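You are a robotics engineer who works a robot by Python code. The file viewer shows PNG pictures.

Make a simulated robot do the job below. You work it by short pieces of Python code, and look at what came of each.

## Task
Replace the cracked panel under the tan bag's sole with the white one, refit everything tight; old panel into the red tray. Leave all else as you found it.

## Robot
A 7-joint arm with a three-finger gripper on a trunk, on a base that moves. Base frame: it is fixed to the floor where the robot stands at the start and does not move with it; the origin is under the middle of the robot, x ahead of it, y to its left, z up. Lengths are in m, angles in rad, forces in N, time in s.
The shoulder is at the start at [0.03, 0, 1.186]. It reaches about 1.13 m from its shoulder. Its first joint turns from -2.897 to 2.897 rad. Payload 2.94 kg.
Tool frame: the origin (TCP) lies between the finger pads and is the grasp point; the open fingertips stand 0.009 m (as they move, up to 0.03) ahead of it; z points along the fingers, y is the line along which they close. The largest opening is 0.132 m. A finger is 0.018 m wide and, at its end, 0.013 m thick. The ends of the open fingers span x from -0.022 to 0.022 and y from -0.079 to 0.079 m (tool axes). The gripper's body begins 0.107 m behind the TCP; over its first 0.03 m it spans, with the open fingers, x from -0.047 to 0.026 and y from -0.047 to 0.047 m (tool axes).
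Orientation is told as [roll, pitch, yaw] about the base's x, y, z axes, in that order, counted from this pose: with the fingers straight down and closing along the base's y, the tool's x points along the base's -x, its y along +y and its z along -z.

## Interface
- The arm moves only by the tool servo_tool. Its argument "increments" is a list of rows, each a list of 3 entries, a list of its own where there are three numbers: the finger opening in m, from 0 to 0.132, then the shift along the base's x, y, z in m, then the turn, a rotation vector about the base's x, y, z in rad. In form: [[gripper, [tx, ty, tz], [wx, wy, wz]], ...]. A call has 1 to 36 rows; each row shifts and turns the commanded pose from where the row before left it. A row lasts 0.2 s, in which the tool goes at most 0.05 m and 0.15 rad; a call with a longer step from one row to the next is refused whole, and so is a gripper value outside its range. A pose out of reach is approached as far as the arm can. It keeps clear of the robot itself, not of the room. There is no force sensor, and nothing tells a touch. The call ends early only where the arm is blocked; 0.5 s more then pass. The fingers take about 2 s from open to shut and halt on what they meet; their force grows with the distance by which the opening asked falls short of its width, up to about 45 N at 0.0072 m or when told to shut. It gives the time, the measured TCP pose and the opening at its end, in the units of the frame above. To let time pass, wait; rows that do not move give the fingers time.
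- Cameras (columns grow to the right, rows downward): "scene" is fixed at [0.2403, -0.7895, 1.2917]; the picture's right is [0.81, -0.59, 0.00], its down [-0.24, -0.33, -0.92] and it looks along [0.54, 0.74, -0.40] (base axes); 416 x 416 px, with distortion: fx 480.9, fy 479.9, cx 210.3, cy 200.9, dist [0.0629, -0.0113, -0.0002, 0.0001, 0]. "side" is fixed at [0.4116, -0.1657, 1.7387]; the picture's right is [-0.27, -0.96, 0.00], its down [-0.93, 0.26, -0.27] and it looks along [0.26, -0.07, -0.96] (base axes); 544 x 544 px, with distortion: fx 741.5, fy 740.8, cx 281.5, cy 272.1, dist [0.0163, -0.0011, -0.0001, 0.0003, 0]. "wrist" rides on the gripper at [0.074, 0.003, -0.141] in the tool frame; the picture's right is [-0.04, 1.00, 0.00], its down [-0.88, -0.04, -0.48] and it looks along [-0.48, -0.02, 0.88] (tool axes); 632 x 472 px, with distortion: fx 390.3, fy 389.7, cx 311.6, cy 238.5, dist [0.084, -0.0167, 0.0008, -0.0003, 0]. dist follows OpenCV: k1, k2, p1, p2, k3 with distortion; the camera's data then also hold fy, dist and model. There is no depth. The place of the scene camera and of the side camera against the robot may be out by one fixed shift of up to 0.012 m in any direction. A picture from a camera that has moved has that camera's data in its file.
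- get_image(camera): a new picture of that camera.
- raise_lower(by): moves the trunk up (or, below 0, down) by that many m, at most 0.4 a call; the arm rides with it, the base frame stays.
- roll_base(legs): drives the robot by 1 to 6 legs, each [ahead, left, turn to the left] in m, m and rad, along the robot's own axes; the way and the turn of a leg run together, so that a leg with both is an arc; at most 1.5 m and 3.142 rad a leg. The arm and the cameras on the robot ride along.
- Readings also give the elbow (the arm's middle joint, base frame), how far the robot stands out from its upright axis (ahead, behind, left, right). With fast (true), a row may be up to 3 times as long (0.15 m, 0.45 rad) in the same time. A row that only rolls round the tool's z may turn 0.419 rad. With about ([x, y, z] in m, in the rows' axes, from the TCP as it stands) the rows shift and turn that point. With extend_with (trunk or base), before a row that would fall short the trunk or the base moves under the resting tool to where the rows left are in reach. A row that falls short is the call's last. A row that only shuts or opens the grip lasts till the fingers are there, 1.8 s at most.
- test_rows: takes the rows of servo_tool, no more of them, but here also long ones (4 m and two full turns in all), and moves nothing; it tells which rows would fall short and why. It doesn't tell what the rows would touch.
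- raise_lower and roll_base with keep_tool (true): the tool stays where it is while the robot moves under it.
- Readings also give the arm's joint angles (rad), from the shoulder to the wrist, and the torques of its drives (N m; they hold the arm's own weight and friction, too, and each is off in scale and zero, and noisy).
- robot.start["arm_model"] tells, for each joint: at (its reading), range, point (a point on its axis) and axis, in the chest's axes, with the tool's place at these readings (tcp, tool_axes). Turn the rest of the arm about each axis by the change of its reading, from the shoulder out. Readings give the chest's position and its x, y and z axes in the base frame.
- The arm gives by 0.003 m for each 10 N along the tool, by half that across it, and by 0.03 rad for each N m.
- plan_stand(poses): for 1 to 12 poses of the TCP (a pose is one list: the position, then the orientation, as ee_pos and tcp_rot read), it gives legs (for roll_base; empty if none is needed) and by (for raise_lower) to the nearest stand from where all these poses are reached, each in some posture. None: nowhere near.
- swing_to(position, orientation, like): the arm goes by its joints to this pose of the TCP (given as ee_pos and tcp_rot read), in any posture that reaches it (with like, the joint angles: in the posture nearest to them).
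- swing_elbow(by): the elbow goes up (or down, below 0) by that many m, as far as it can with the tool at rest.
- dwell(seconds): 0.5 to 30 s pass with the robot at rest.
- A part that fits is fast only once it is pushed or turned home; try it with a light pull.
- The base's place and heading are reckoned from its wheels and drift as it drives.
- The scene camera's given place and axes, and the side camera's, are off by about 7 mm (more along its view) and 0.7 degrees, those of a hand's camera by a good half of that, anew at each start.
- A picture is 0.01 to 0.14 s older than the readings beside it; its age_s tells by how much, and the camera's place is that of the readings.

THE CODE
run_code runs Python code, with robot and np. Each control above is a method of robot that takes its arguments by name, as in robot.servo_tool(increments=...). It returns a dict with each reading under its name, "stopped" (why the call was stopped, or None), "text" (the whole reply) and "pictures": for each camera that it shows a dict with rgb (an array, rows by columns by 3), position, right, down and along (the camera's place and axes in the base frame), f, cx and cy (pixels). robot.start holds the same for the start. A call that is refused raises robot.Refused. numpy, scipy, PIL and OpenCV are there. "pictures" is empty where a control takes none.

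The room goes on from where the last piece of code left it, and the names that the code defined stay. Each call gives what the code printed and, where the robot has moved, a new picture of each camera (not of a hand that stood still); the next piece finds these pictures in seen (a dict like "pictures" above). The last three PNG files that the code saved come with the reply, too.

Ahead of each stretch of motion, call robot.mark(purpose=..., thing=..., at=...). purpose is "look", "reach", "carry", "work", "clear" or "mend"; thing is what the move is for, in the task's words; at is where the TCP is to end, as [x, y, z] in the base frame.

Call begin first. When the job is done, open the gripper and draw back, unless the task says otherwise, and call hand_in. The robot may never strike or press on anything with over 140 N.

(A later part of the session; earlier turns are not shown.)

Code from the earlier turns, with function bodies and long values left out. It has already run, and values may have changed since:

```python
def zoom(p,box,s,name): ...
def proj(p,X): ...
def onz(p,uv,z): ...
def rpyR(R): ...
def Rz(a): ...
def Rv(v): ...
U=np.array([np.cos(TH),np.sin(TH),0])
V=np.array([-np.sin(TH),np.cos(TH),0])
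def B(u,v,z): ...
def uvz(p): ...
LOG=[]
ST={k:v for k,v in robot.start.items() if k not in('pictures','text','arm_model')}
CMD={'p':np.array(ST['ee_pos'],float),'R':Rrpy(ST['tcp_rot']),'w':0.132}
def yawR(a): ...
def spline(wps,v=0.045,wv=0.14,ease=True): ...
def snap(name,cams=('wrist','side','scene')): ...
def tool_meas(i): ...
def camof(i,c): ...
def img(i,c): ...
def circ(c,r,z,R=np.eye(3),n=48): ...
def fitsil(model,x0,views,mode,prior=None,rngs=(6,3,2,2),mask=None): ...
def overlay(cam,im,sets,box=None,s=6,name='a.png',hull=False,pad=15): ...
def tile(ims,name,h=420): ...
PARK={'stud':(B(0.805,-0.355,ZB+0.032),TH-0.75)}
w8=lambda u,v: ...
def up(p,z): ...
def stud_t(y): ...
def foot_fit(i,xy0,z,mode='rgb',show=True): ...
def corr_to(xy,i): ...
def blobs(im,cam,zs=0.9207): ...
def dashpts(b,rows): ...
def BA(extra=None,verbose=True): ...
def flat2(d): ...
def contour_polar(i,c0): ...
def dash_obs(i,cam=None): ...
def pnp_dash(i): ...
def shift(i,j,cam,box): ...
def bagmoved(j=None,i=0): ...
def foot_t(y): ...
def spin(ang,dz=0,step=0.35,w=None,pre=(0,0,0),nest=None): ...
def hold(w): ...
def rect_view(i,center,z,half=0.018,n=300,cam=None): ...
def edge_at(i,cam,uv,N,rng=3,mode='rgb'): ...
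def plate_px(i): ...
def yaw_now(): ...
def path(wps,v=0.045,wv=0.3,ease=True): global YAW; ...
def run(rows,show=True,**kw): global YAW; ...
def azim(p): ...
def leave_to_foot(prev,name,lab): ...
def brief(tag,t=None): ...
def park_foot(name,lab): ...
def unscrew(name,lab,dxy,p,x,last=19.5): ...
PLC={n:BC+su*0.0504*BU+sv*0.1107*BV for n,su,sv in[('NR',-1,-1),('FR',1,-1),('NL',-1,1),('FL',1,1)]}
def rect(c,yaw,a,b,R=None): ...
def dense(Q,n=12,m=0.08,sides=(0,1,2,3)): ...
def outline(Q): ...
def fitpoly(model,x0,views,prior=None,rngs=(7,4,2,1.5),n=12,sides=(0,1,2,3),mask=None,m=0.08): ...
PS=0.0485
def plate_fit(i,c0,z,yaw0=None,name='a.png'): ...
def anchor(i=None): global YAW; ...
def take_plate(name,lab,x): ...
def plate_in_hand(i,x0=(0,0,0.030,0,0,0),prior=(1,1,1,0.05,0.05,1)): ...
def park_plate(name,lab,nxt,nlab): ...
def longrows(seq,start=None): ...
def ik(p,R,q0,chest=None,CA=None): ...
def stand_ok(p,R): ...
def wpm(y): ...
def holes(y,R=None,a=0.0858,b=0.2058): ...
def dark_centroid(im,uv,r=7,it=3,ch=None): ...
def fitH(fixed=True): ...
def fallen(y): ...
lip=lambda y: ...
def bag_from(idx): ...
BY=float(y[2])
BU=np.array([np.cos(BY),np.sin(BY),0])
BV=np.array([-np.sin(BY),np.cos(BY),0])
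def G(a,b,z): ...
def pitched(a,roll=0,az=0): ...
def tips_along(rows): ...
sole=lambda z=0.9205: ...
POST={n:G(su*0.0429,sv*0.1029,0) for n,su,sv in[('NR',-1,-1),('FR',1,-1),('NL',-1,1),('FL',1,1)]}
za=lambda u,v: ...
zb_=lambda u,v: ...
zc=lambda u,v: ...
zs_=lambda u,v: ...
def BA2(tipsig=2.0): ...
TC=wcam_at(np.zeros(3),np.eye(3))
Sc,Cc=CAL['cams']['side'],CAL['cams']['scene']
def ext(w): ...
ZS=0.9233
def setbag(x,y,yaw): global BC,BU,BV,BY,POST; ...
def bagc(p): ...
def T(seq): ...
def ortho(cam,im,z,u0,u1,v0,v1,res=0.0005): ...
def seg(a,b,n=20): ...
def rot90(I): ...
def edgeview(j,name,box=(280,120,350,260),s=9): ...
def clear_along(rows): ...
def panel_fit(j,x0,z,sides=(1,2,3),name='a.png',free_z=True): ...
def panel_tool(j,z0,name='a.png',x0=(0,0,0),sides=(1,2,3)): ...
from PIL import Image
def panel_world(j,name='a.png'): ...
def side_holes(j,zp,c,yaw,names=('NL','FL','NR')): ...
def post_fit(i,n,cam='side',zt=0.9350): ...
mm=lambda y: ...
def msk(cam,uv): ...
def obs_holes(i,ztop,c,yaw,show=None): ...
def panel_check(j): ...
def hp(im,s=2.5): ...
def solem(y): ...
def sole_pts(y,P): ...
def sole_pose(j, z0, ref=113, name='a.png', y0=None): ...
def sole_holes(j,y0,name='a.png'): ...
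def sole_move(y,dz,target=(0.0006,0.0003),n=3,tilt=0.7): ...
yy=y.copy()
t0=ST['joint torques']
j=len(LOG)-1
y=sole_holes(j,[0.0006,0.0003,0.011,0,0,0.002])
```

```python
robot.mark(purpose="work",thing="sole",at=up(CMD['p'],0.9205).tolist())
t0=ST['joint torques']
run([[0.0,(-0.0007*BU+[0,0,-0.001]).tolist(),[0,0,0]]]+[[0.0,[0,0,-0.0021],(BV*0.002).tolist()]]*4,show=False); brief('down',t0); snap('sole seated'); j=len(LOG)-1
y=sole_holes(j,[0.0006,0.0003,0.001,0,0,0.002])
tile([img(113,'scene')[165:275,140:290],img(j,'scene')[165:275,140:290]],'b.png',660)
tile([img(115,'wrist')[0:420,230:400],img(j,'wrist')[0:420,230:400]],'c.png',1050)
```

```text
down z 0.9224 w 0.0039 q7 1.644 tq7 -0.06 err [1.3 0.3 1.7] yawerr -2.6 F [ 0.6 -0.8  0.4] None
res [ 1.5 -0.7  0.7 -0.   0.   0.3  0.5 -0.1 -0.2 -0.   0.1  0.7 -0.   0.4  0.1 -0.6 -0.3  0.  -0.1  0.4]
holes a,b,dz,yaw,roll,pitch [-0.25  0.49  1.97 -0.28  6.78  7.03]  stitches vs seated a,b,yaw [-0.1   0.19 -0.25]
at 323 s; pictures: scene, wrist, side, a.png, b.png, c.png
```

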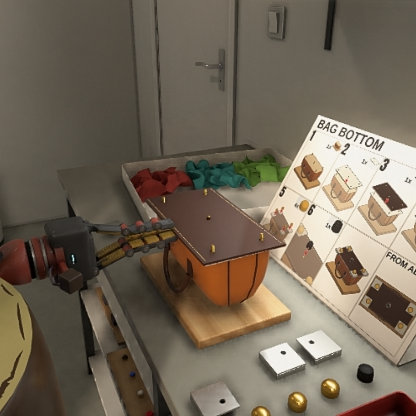

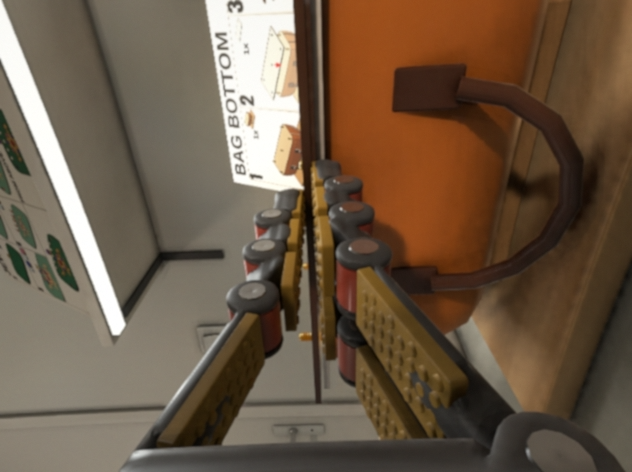

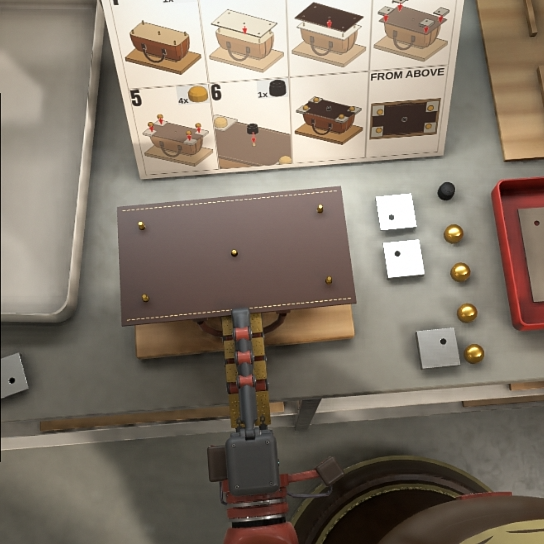

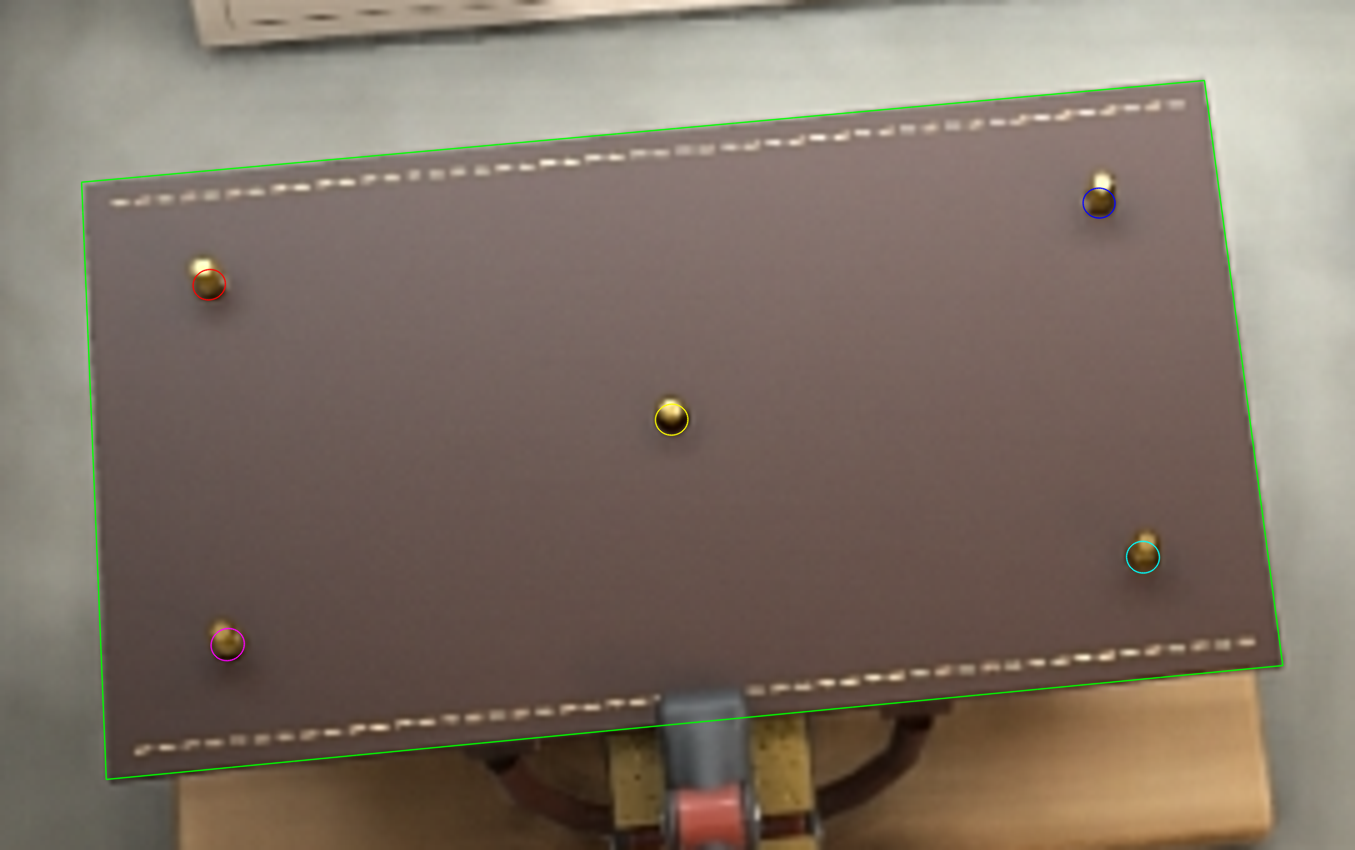

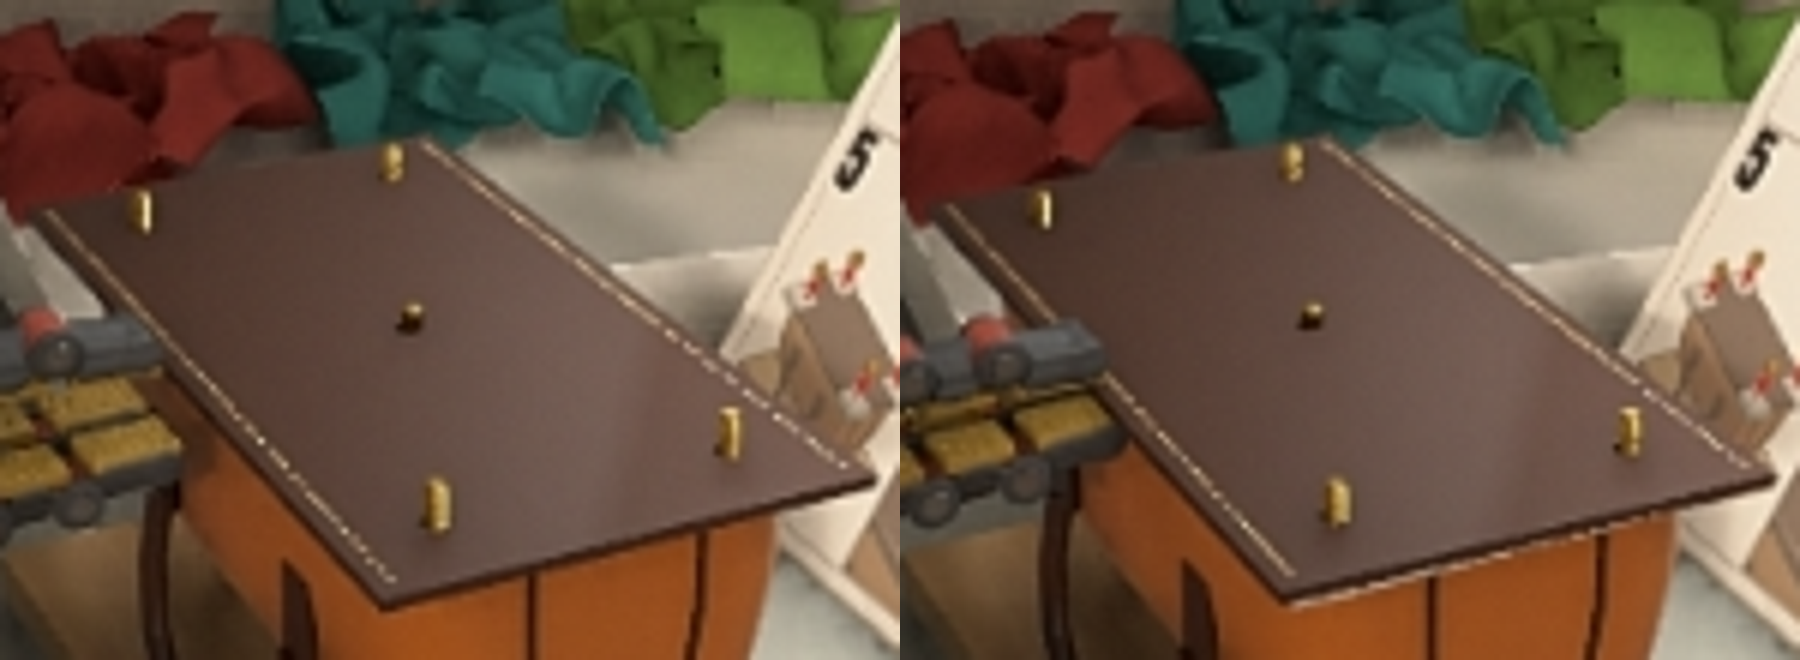

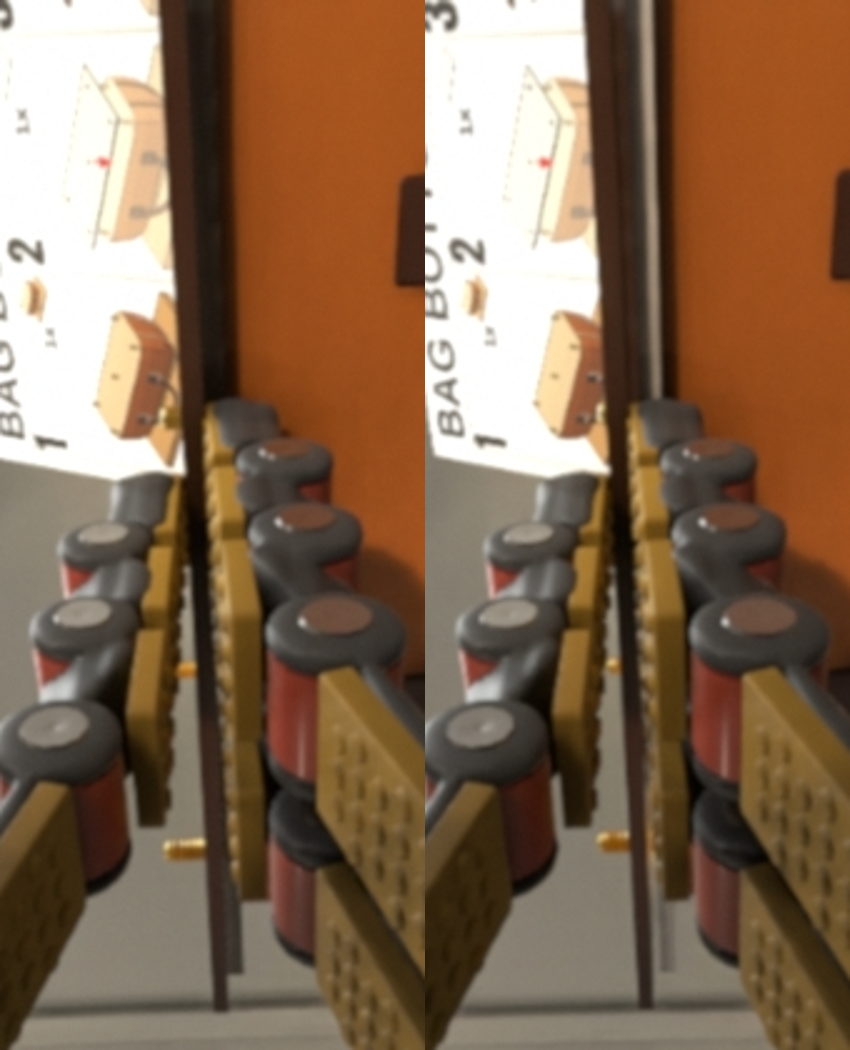

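```python
run([[0.0,[0,0,-0.0016],(BV*0.004).tolist()]]+hold(0.0),show=False); brief('seat',t0)
robot.mark(purpose="clear",thing="sole",at=(CMD['p']-BU*0.02).tolist())
run([[0.009,[0,0,0],[0,0,0]]]+[[0.009,(-BU*d).tolist(),[0,0,0]] for d in (0.003,0.008,0.009)],show=False); brief('off',t0)
snap('sole released 2'); j=len(LOG)-1
tile([img(113,'scene')[165:275,140:290],img(j,'scene')[165:275,140:290]],'b.png',660)
print('sole vs first',shift(113,j,'side',(125,195,200,215)),shift(113,j,'side',(270,185,340,203)),shift(113,j,'side',(280,292,352,310)),shift(113,j,'scene',(185,235,225,268)))
bagmoved()
for uv in [(5,322),(30,322),(55,322),(70,315)]: print('rim',uvz(onz(Sc,uv,0.826)))
for uv in [(0,357),(20,354),(28,390),(2,399),(12,381)]: print('plate',uvz(onz(Sc,uv,0.790)))
zoom(img(j,'side'),(0,290,110,420),8,'a.png')
print(PARK, PS, PLC)
```

```text
seat z 0.9217 w 0.0039 q7 1.648 tq7 -0.05 err [ 0.9 -0.1  2.6] yawerr -2.6 F [ 0.  -0.2 -0.4] None
off z 0.9208 w 0.0081 q7 1.662 tq7 -0.08 err [0.4 0.3 1.7] yawerr -3.6 F [ 1.4 -0.2 -1.9] None
sole vs first [-0.1  -0.25] [0.01 0.07] [-0.34  0.14] [-0.12 -0.06]
board NR [-0.33  0.63] board FR [-0.02  0.58] bag [-0.18  0.52] ref tray [ 0.02 -0.01]
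rim [0.6692 0.2287 0.826 ]
rim [0.6662 0.1979 0.826 ]
rim [0.6633 0.1671 0.826 ]
rim [0.6704 0.1485 0.826 ]
plate [0.6331 0.2474 0.79  ]
plate [0.6345 0.2222 0.79  ]
plate [0.5876 0.2121 0.79  ]
plate [0.5795 0.2444 0.79  ]
plate [0.6009 0.2321 0.79  ]
{'stud': (array([ 0.7273, -0.4976,  0.8095]), -0.935), 'NR': (array([ 0.6663, -0.4857,  0.8115]), -0.185), 'FR': (array([ 0.6129, -0.4766,  0.8143]), -0.185), 'NL': (array([ 0.5591, -0.4668,  0.8099]), -0.185), 'FL': (array([ 0.5065, -0.4566,  0.8088]), -0.185), 'pFR': (array([ 0.7153, -0.4217,  0.8187]), np.float64(-0.1735000000000071)), 'pNR': (array([ 0.6521, -0.4086,  0.819 ]), np.float64(-0.1735000000000071)), 'pFL': (array([ 0.5873, -0.3971,  0.8171]), np.float64(-0.17350000000000726)), 'pNL': (array([ 0.5244, -0.4137,  0.8191]), np.float64(-1.749633903618504))} 0.0485 {'NR': array([ 0.6077, -0.2922,  0.    ]), 'FR': array([ 0.707 , -0.3096,  0.    ]), 'NL': array([ 0.646 , -0.0742,  0.    ]), 'FL': array([ 0.7453, -0.0916,  0.    ])}
at 325 s; pictures: scene, wrist, side, b.png, a.png
```

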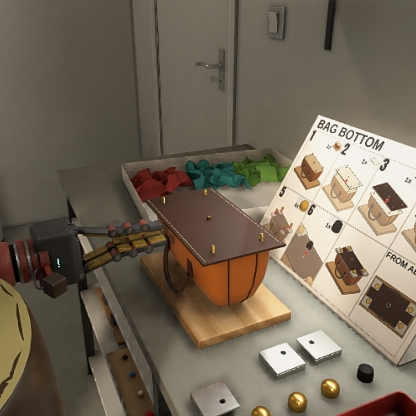

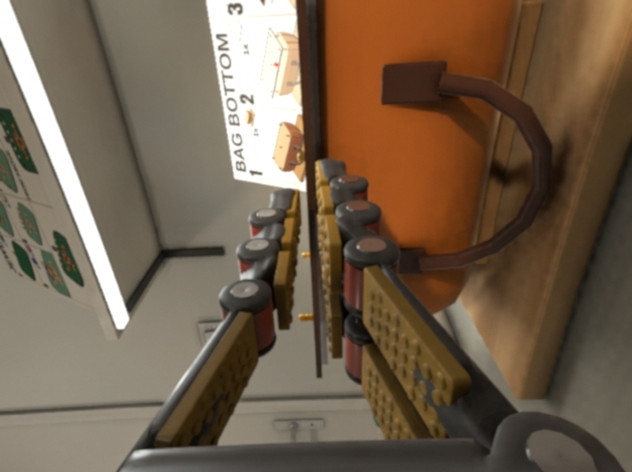

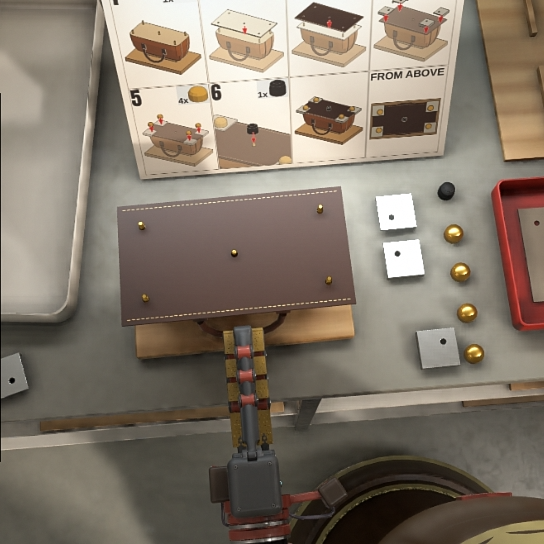

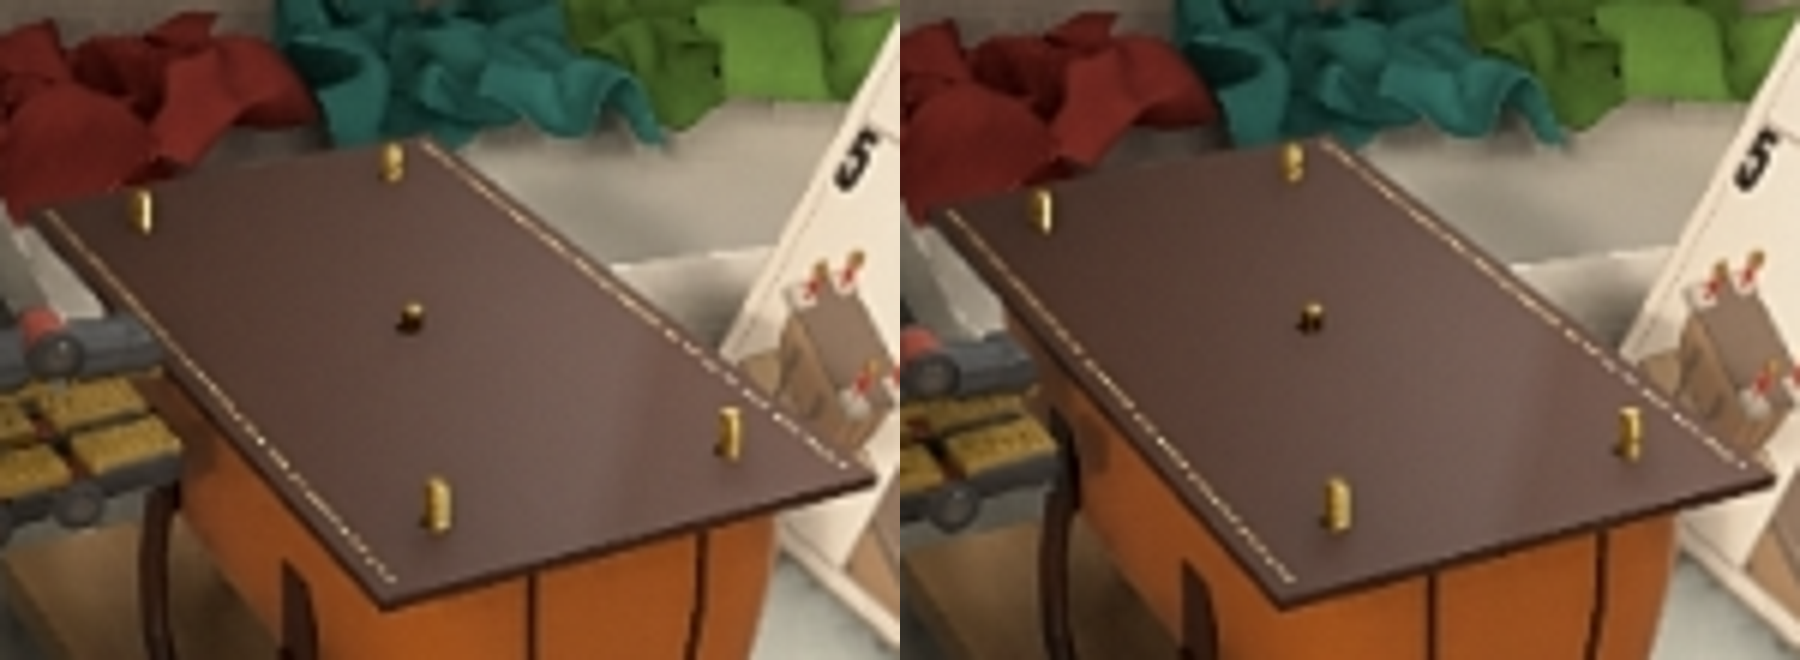

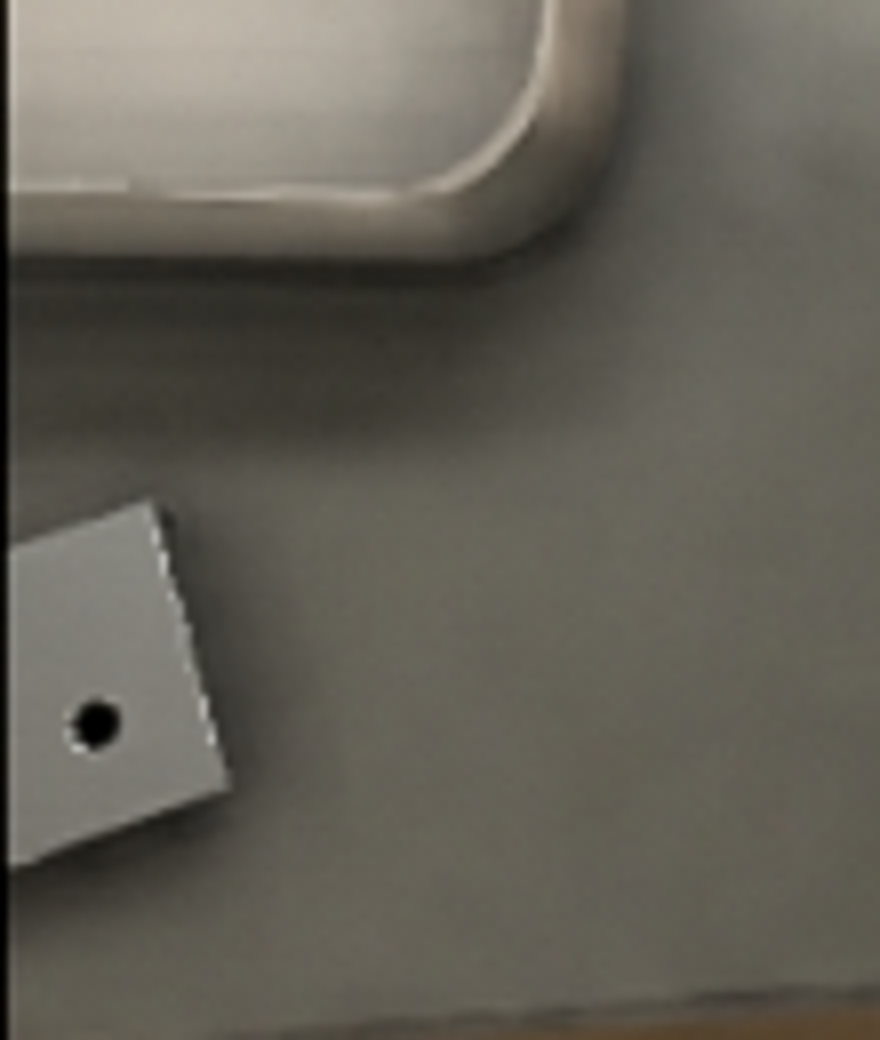

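```python
c1=onz(Sc,(19,352.5),0.7903);c2=onz(Sc,(28.3,388.3),0.7903)
e=(c1-c2);e/=np.linalg.norm(e);yp=np.arctan2(e[1],e[0]);cFL=(c1+c2)/2+np.array([-e[1],e[0],0])*PS/2
print(uvz(cFL),yp,np.linalg.norm(c1-c2))
yw=yp+np.pi/2
tgt=up(cFL,0.84)
wps=[(B(0.578,0.0,0.945),pitched(0.35,1.5*np.pi,0.05),0.03),(B(0.59,0.14,0.93),pitched(1.1,1.5*np.pi,0.18),0.062),(up(tgt,0.875),yawR(yw),0.062),(tgt,None,0.062,0.025)]
rows=spline(wps); print(len(rows),robot.test_rows(increments=rows)['text'])
robot.mark(purpose="reach",thing="corner plate",at=up(cFL,0.8155).tolist())
run(rows); YAW=rpyR(CMD['R'])[2]; snap('over FL plate 2'); j=len(LOG)-1
def plate_world(j,c0,yaw0,z0=0.7903,name='a.png',pt=0.01):
    c=camof(j,'wrist');m=lambda y:rect(y[:3],0,PS,PS,R=Rv([y[4],y[5],0])@Rz(y[3]))
    x,e=fitpoly(m,[c0[0],c0[1],z0,yaw0,0,0],[(c,img(j,'wrist'))],prior=[1,1,0.002,1,pt,pt],rngs=(8,5,2,1.5))
    overlay(c,img(j,'wrist'),[outline(m(x))],s=6,pad=25,name=name);return x,e
x,e=plate_world(j,cFL,yp); print(x,e,cFL)
```

```text
[0.6072 0.241  0.7903] 0.060486416150788126 0.04827518861999173
14 every row is in reach
t 328.1 pos [0.6425, 0.1245, 0.8408] uvz [0.6086 0.2406 0.8408] rot [-0.004, 0.003, 1.625] w 0.0624 stop None 
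  q [-1.012, 0.855, 0.206, 1.414, -0.007, 0.66, -0.806] tq [0.05, -27.79, -26.65, -9.15, -0.01, -0.11, -0.14]
  meas-cmd mm [ 1.3471 -0.6879  0.8   ] mrad [-2.7658 -4.1654 -6.2767]
[0.6411 0.125  0.7925 0.0709 0.0034 0.0004] 0.09628573777797556 [0.6412 0.1252 0.7903]
at 328 s; pictures: scene, wrist, side, a.png
```

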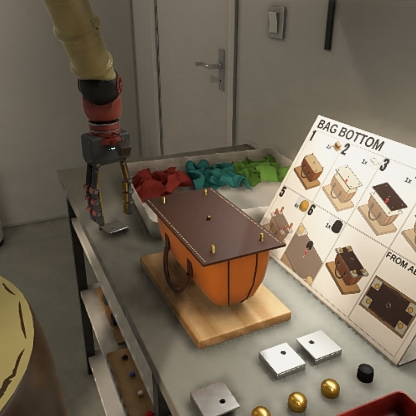

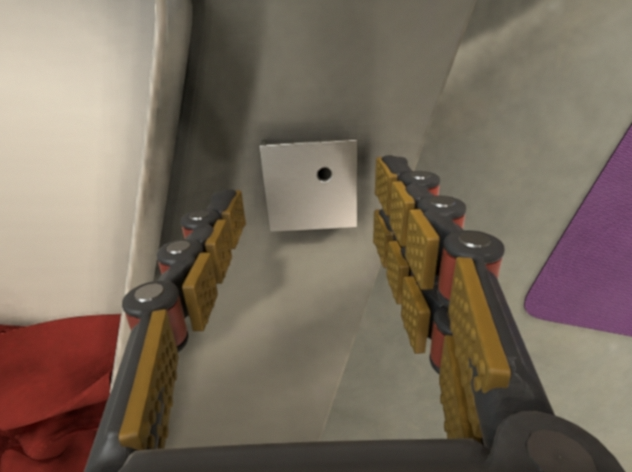

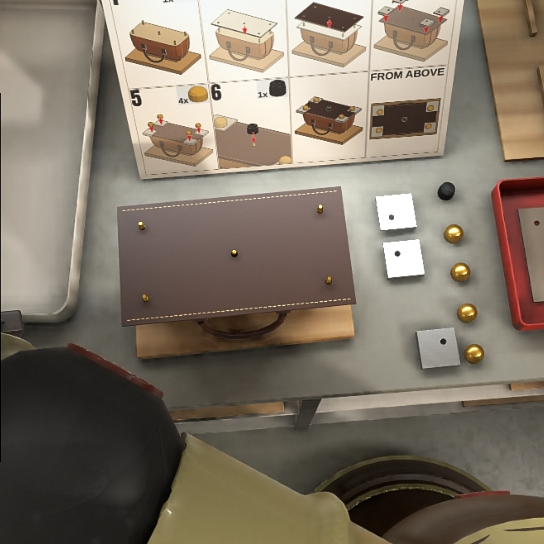

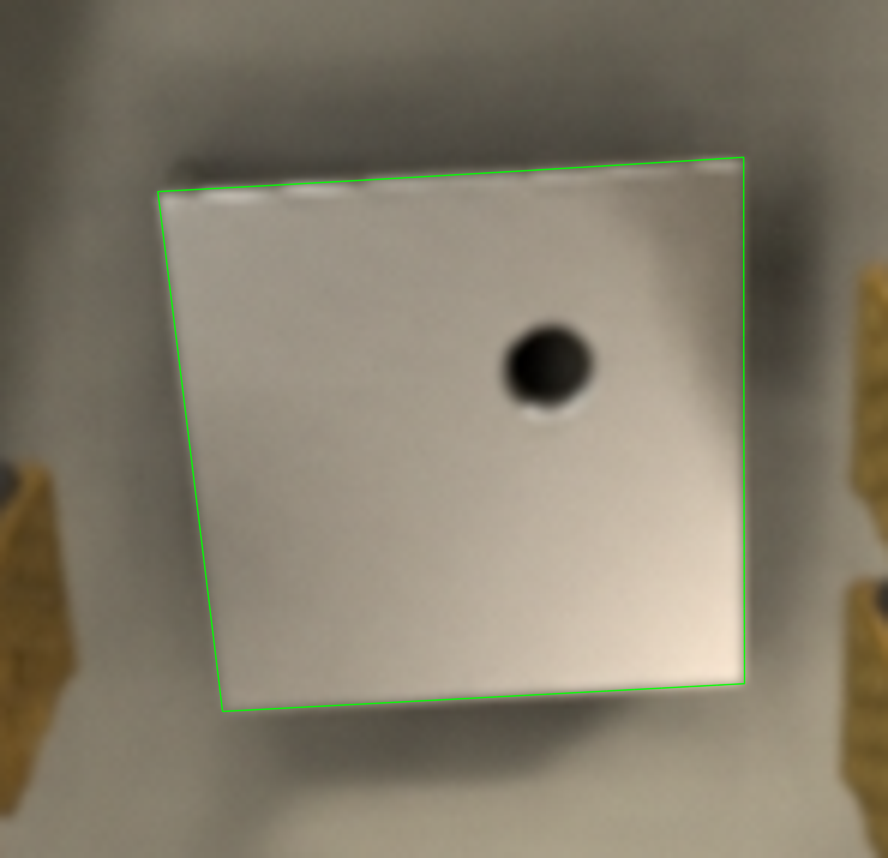

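```python
for i in (98,99,102):
    p,R=tool_meas(i)
    z0=0.926 if i<100 else 0.7903
    x_,e_=plate_world(i,p,BY,z0=z0,name=None); print(i,LOG[i][0],p,x_,e_)
for i in (99,100,101):
    print(i,plate_in_hand(i,x0=(0,0,0.0274,0,0,0)))
tile([img(99,'wrist')[120:300,200:430],img(100,'wrist')[120:300,200:430]],'a.png',720)
```

```text
98 over NL plate 2 [ 0.646  -0.0741  0.9682] [ 0.6464 -0.0744  0.9266 -0.1792 -0.0007 -0.0001] 0.0801535310665713
99 NL plate gripped [ 0.6468 -0.0756  0.9523] [ 0.6473 -0.0753  0.9261 -0.1815  0.0018  0.0016] 0.08939181237701632
102 NL plate released [ 0.5237 -0.4133  0.8175] [ 0.5238 -0.4134  0.7922 -0.1756  0.002   0.0023] 0.08268162921486066
99 (array([ 0.0004,  0.0004,  0.0261,  0.0211,  0.0068, -0.0006]), np.float64(0.08536957814156665))
100 (array([ 0.0003,  0.0003,  0.0263,  0.0184,  0.0029, -0.0023]), np.float64(0.08838728024103659))
101 (array([ 0.0002,  0.0003,  0.0267,  0.0202,  0.0076, -0.0042]), np.float64(0.09394060888524791))
at 328 s; pictures: a.png
```

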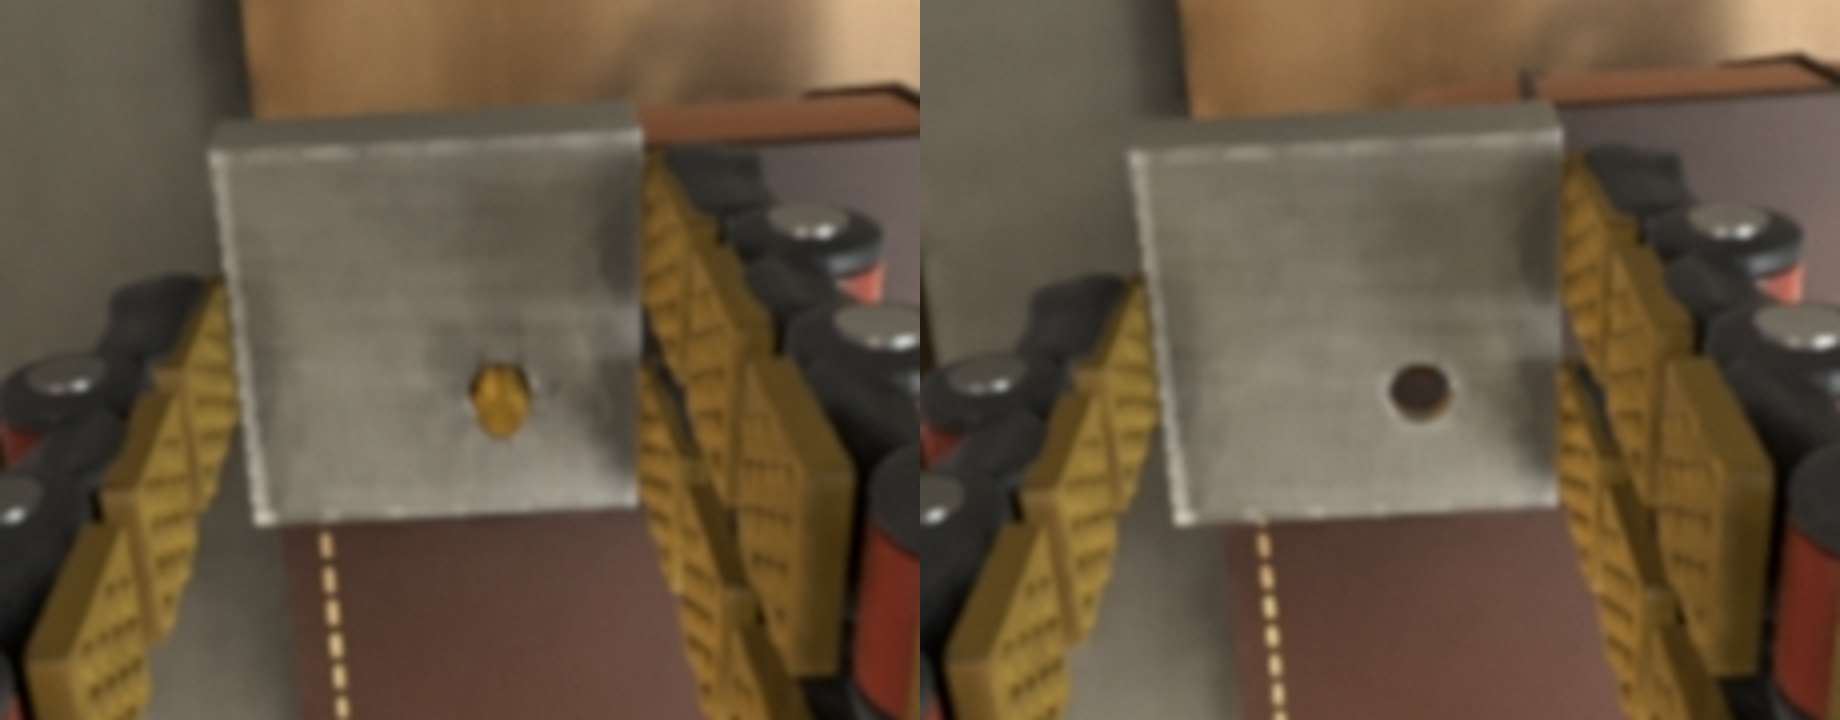

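```python
def plate_hand(j,z0=0.025,name='a.png'):
    m=lambda y:rect(y[:3],0,PS,PS,R=Rv(y[3:6]))
    x,e=fitpoly(m,[0.0003,0.0003,z0,0,0,0],[(TC,img(j,'wrist'))],prior=(1,1,0.003,0.03,0.03,1),rngs=(5,3,2,1.5))
    if name: overlay(TC,img(j,'wrist'),[outline(m(x))],s=6,pad=30,name=name)
    return x,e
def pick_plate(x,j,off,z=0.8168):
    d,p=corr_to(x[:2],j); yw=rpyR(tool_meas(j)[1])[2]; dy=(x[3]+off-yw+np.pi)%(2*np.pi)-np.pi
    print('corr',d*1000,dy)
    t=CMD['p']+d; t[2]=z
    run(path([(up(t,z+0.010),YAW+dy,0.060,0.01),(t,None,0.060,0.006)])+[[0.0455,[0,0,0],[0,0,0]]]+hold(0.0455)*2,show=False); brief('grip')
pick_plate(x,j,np.pi/2); snap('FL plate gripped 2'); j=len(LOG)-1
print(plate_hand(j))
```

```text
corr [-0.5955  0.0517  0.    ] 0.016691476465946486
grip z 0.8187 w 0.0487 q7 -0.833 tq7 0.03 err [ 0.7 -0.5  1.9] yawerr -1.0 F  None
(array([ 0.0001, -0.    ,  0.0268, -0.0033, -0.018 , -0.0042]), np.float64(0.10102280957956111))
at 330 s; pictures: scene, wrist, side, a.png
```

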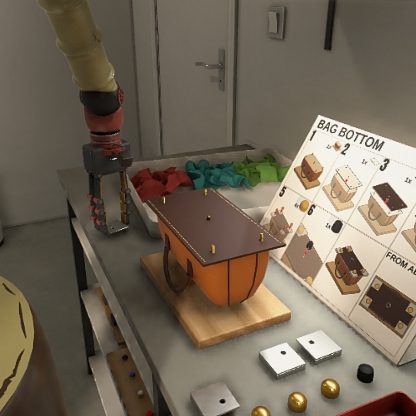

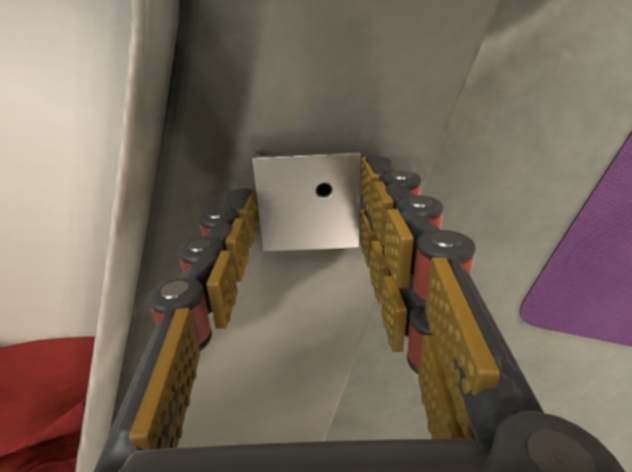

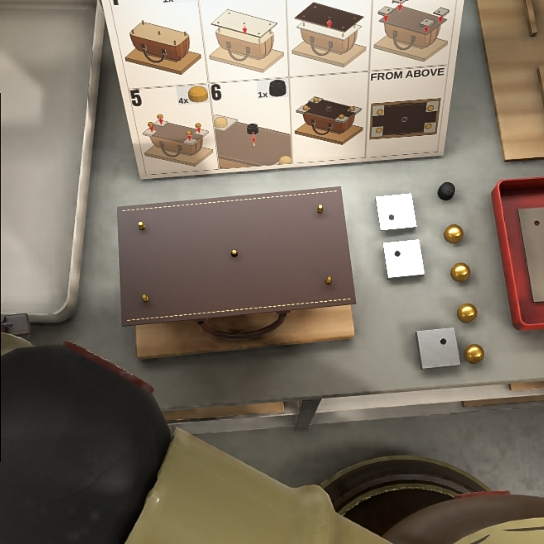

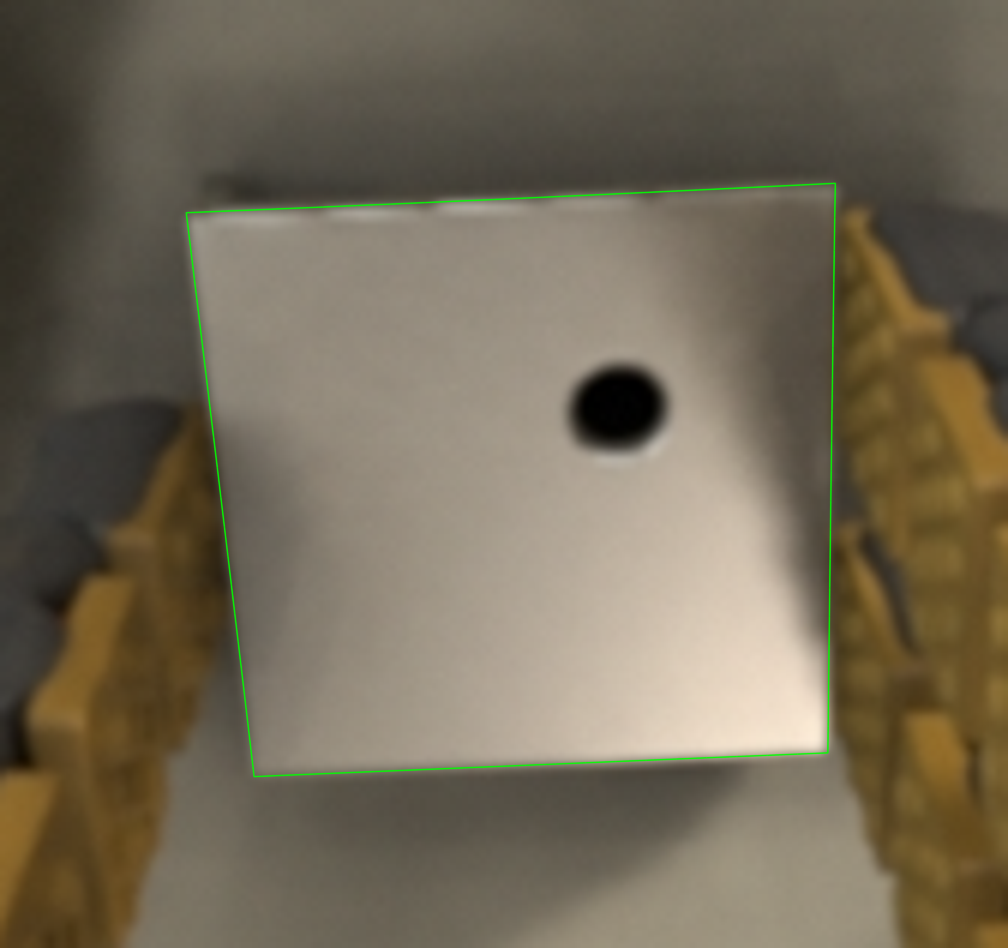

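```python
for i,l in enumerate(LOG):
    if 'plate' in l[0] and ('grip' in l[0] or 'lift' in l[0] or 'down' in l[0]) and 'wrist' in l[1]:
        x_,e_=plate_hand(i,0.0265,name=None); print(i,l[0],(x_*1000).round(1),round(e_,2),l[2]['gripper_width'],tool_meas(i)[0][2].round(4))
```

```text
83 FR plate gripped [-0.6  0.  26.7 -5.  -1.8 -3.5] 0.06 0.049 0.9526
84 FR plate lifted [ -0.4  -0.1  25.5 -34.3  -8.4  -9.5] 0.12 0.049 0.969
85 FR plate down [-0.6  0.1 26.5 -0.7  0.8 -2.4] 0.1 0.049 0.8187
88 NR plate gripped [ 0.1  0.  26.8 -9.1  3.9 -9.7] 0.12 0.0489 0.9527
89 NR plate lifted [  0.    0.   26.9 -11.4   3.9  -9.7] 0.12 0.0489 0.9697
90 NR plate down [ -0.    0.1  26.8   0.7 -10.1  -3.4] 0.08 0.0489 0.8188
93 FL plate gripped [ -0.6  -0.2  27.2  -0.  -16.1  -4.2] 0.08 0.049 0.9533
94 FL plate lifted [ -0.7  -0.2  27.4  -1.5 -13.   -4.3] 0.08 0.049 0.969
95 FL plate down [ 1.2  0.6 18.8 -6.1 -5.6  2. ] 0.27 0.0425 0.8169
99 NL plate gripped [ 0.4  0.3 26.2 17.7  5.4 -1.4] 0.09 0.049 0.9523
100 NL plate lifted [ 0.3  0.3 26.4 14.1  2.2 -3.2] 0.08 0.049 0.9691
101 NL plate down [ 0.2  0.3 26.7 14.1  6.2 -5.2] 0.09 0.049 0.8188
150 FL plate gripped 2 [  0.   -0.   26.9  -3.  -18.2  -4.1] 0.1 0.0487 0.8184
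at 330 s; pictures: none, as the robot has not moved
```

```python
run([[0.054,[0,0,0],[0,0,0]],[0.054,[0,0,-0.002],[0,0,0]],[0.054,[0,0,0],[0,0,0]],[0.0455,[0,0,0],[0,0,0]]]+hold(0.0455)*2,show=False); brief('grip')
snap('FL plate gripped 3'); j=len(LOG)-1
xh,e=plate_hand(j); print((xh*1000).round(1),e)
```

```text
grip z 0.8166 w 0.0487 q7 -0.834 tq7 0.0 err [0.8 0.9 1.8] yawerr -2.0 F  None
[ -0.    0.1  24.4   1.7 -15.4  -4.3] 0.07601408306601343
at 333 s; pictures: scene, wrist, side, a.png
```

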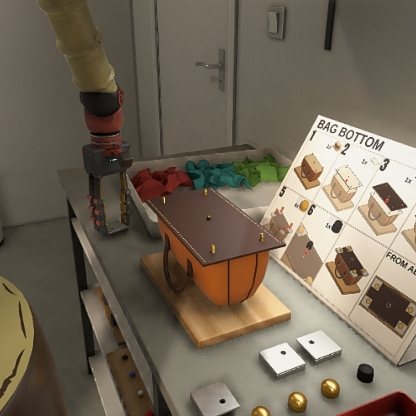

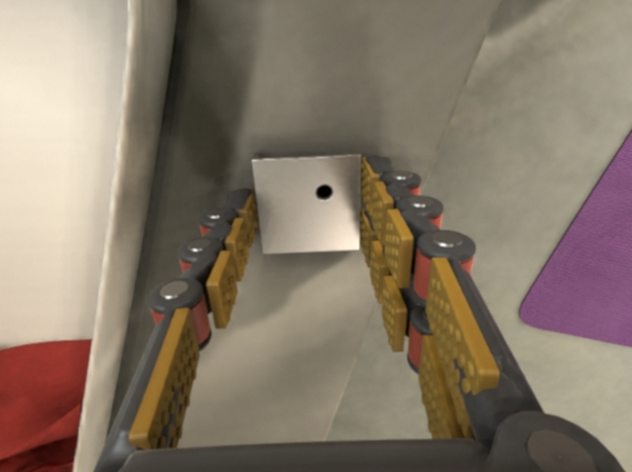

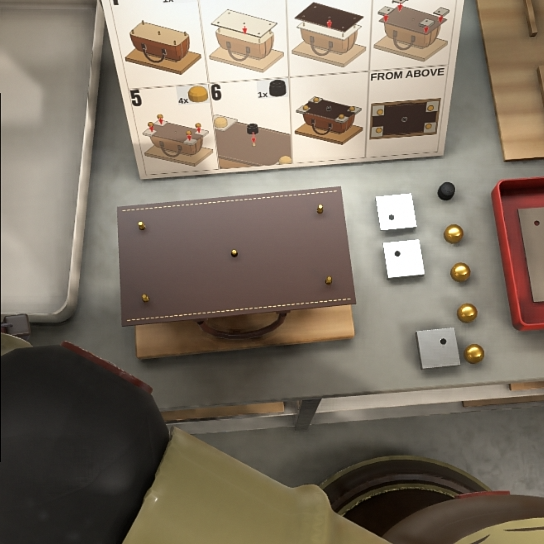

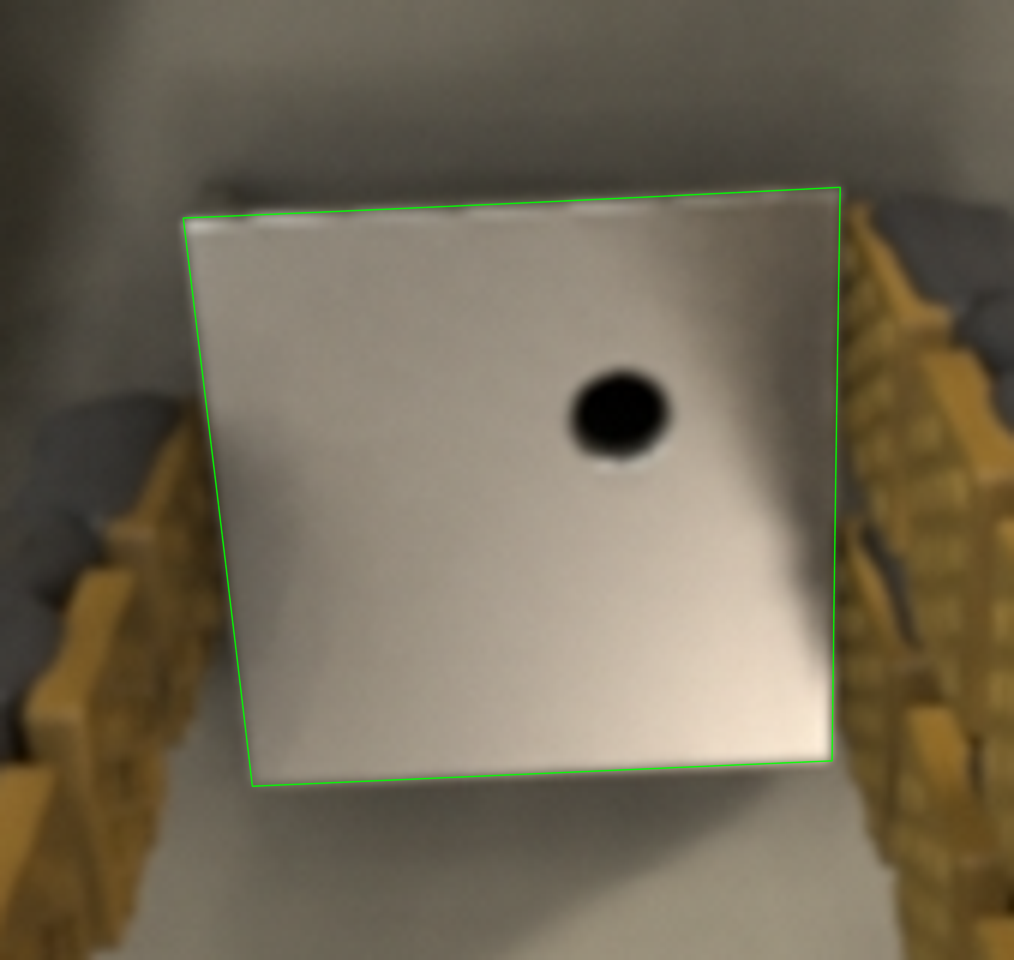

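```python
def hole_hand(j,xh,sx,sy):
    R=Rv(xh[3:6]);c0=xh[:3]+R@np.array([sx*0.0078,sy*0.0078,0])
    m=lambda q:circ(c0+R@[q[0],q[1],0],q[2],0,R)
    q,e=fitsil(m,[0,0,0.0037],[(TC,img(j,'wrist'))],'rgb',prior=[1,1,0.0003],rngs=(3,2,1.5))
    return c0+R@[q[0],q[1],0],q
hh,q=hole_hand(j,xh,1,1); print(hh*1000,q*1000)
POFF=0.0006*BU+0.0002*BV
def over_post(n,hh,yw,z):
    t=POST[n]+POFF-yawR(yw)@hh; t[2]=z; return t
yw=BY+np.pi/2+xh[5]
tgt=over_post('FL',hh,yw,0.9655); p0=CMD['p'].copy()
robot.mark(purpose="carry",thing="corner plate",at=up(tgt,0.953).tolist())
rows=path([(up(p0,0.84),None,0.0455,0.015),(up(p0,0.93)-V*0.03,None,0.0455,0.04),(up(tgt,0.985)+V*0.06-U*0.03,yw,0.0455,0.04),(up(tgt,0.982),yw,0.0455,0.03),(tgt,yw,0.0455,0.008)])
run(rows); snap('FL plate over post'); j=len(LOG)-1
xh,e=plate_hand(j,0.0245,name=None); hh,q=hole_hand(j,xh,1,1); print((xh*1000).round(1),hh*1000)
def post_view(j,n,hh,xh,name='a.png',s=14):
    p,R=tool_meas(j); c=camof(j,'wrist'); H=p+R@hh
    P=POST[n]+POFF
    print('hole-post ab mm',np.round([(H-P)@BU*1000,(H-P)@BV*1000],2),'hole z',H[2].round(4),'plate yaw err',round(((rpyR(R)[2]-xh[5]-BY+np.pi/4)%(np.pi/2)-np.pi/4)*1000,1))
    I=overlay(c,img(j,'wrist'),[circ(H,0.0037,0),circ(P,0.002,0.935),circ(P,0.003,0.934)],s=s,pad=16,name=None)
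    I0=overlay(c,img(j,'wrist'),[circ(H,0.0037,0)[:1],circ(H,0.0037,0)[12:13]*1],box=None,s=s,pad=16,name=None) if False else None
    uv=np.vstack([proj(c,X) for X in [circ(H,0.0037,0),circ(P,0.002,0.935),circ(P,0.003,0.934)]]);box=(int(uv[:,0].min()-16),int(uv[:,1].min()-16),int(uv[:,0].max()+16),int(uv[:,1].max()+16))
    J=Image.fromarray(img(j,'wrist')).crop(box);J=np.array(J.resize((I.shape[1],I.shape[0]),Image.BICUBIC));J=(255*(J/255.)**0.6).astype(np.uint8)
    Image.fromarray(np.hstack([I,J])).save(name)
post_view(j,'FL',hh,xh)
pp,RR,nn,ee=pnp_dash(j); print('by stitches',(pp+RR@hh-POST['FL']-POFF)@np.c_[BU,BV]*1000,nn,ee)
```

```text
[ 7.2185  7.5177 24.553 ] [-0.5866 -0.3027  3.6055]
t 336.0 pos [0.7458, -0.093, 0.9673] uvz [0.7502 0.0458 0.9673] rot [0.0, 0.001, 1.383] w 0.0487 stop None 
  q [-0.646, 0.567, 0.218, 1.576, 0.002, 0.775, -0.935] tq [-0.08, -24.57, -25.76, -9.36, 0.04, -0.4, -0.02]
  meas-cmd mm [-0.0615 -0.0672  1.8   ] mrad [-0.9828  0.1846 -4.1778]
[ 1.   0.6 21.6 11.7  5.2 -1.2] [ 8.5051  7.3473 21.6595]
hole-post ab mm [-0.46 -0.42] hole z 0.9463 plate yaw err -8.3
by stitches [ 0.3902 -1.3969] (8, 9) 0.03307405210848482
at 336 s; pictures: scene, wrist, side, a.png
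```

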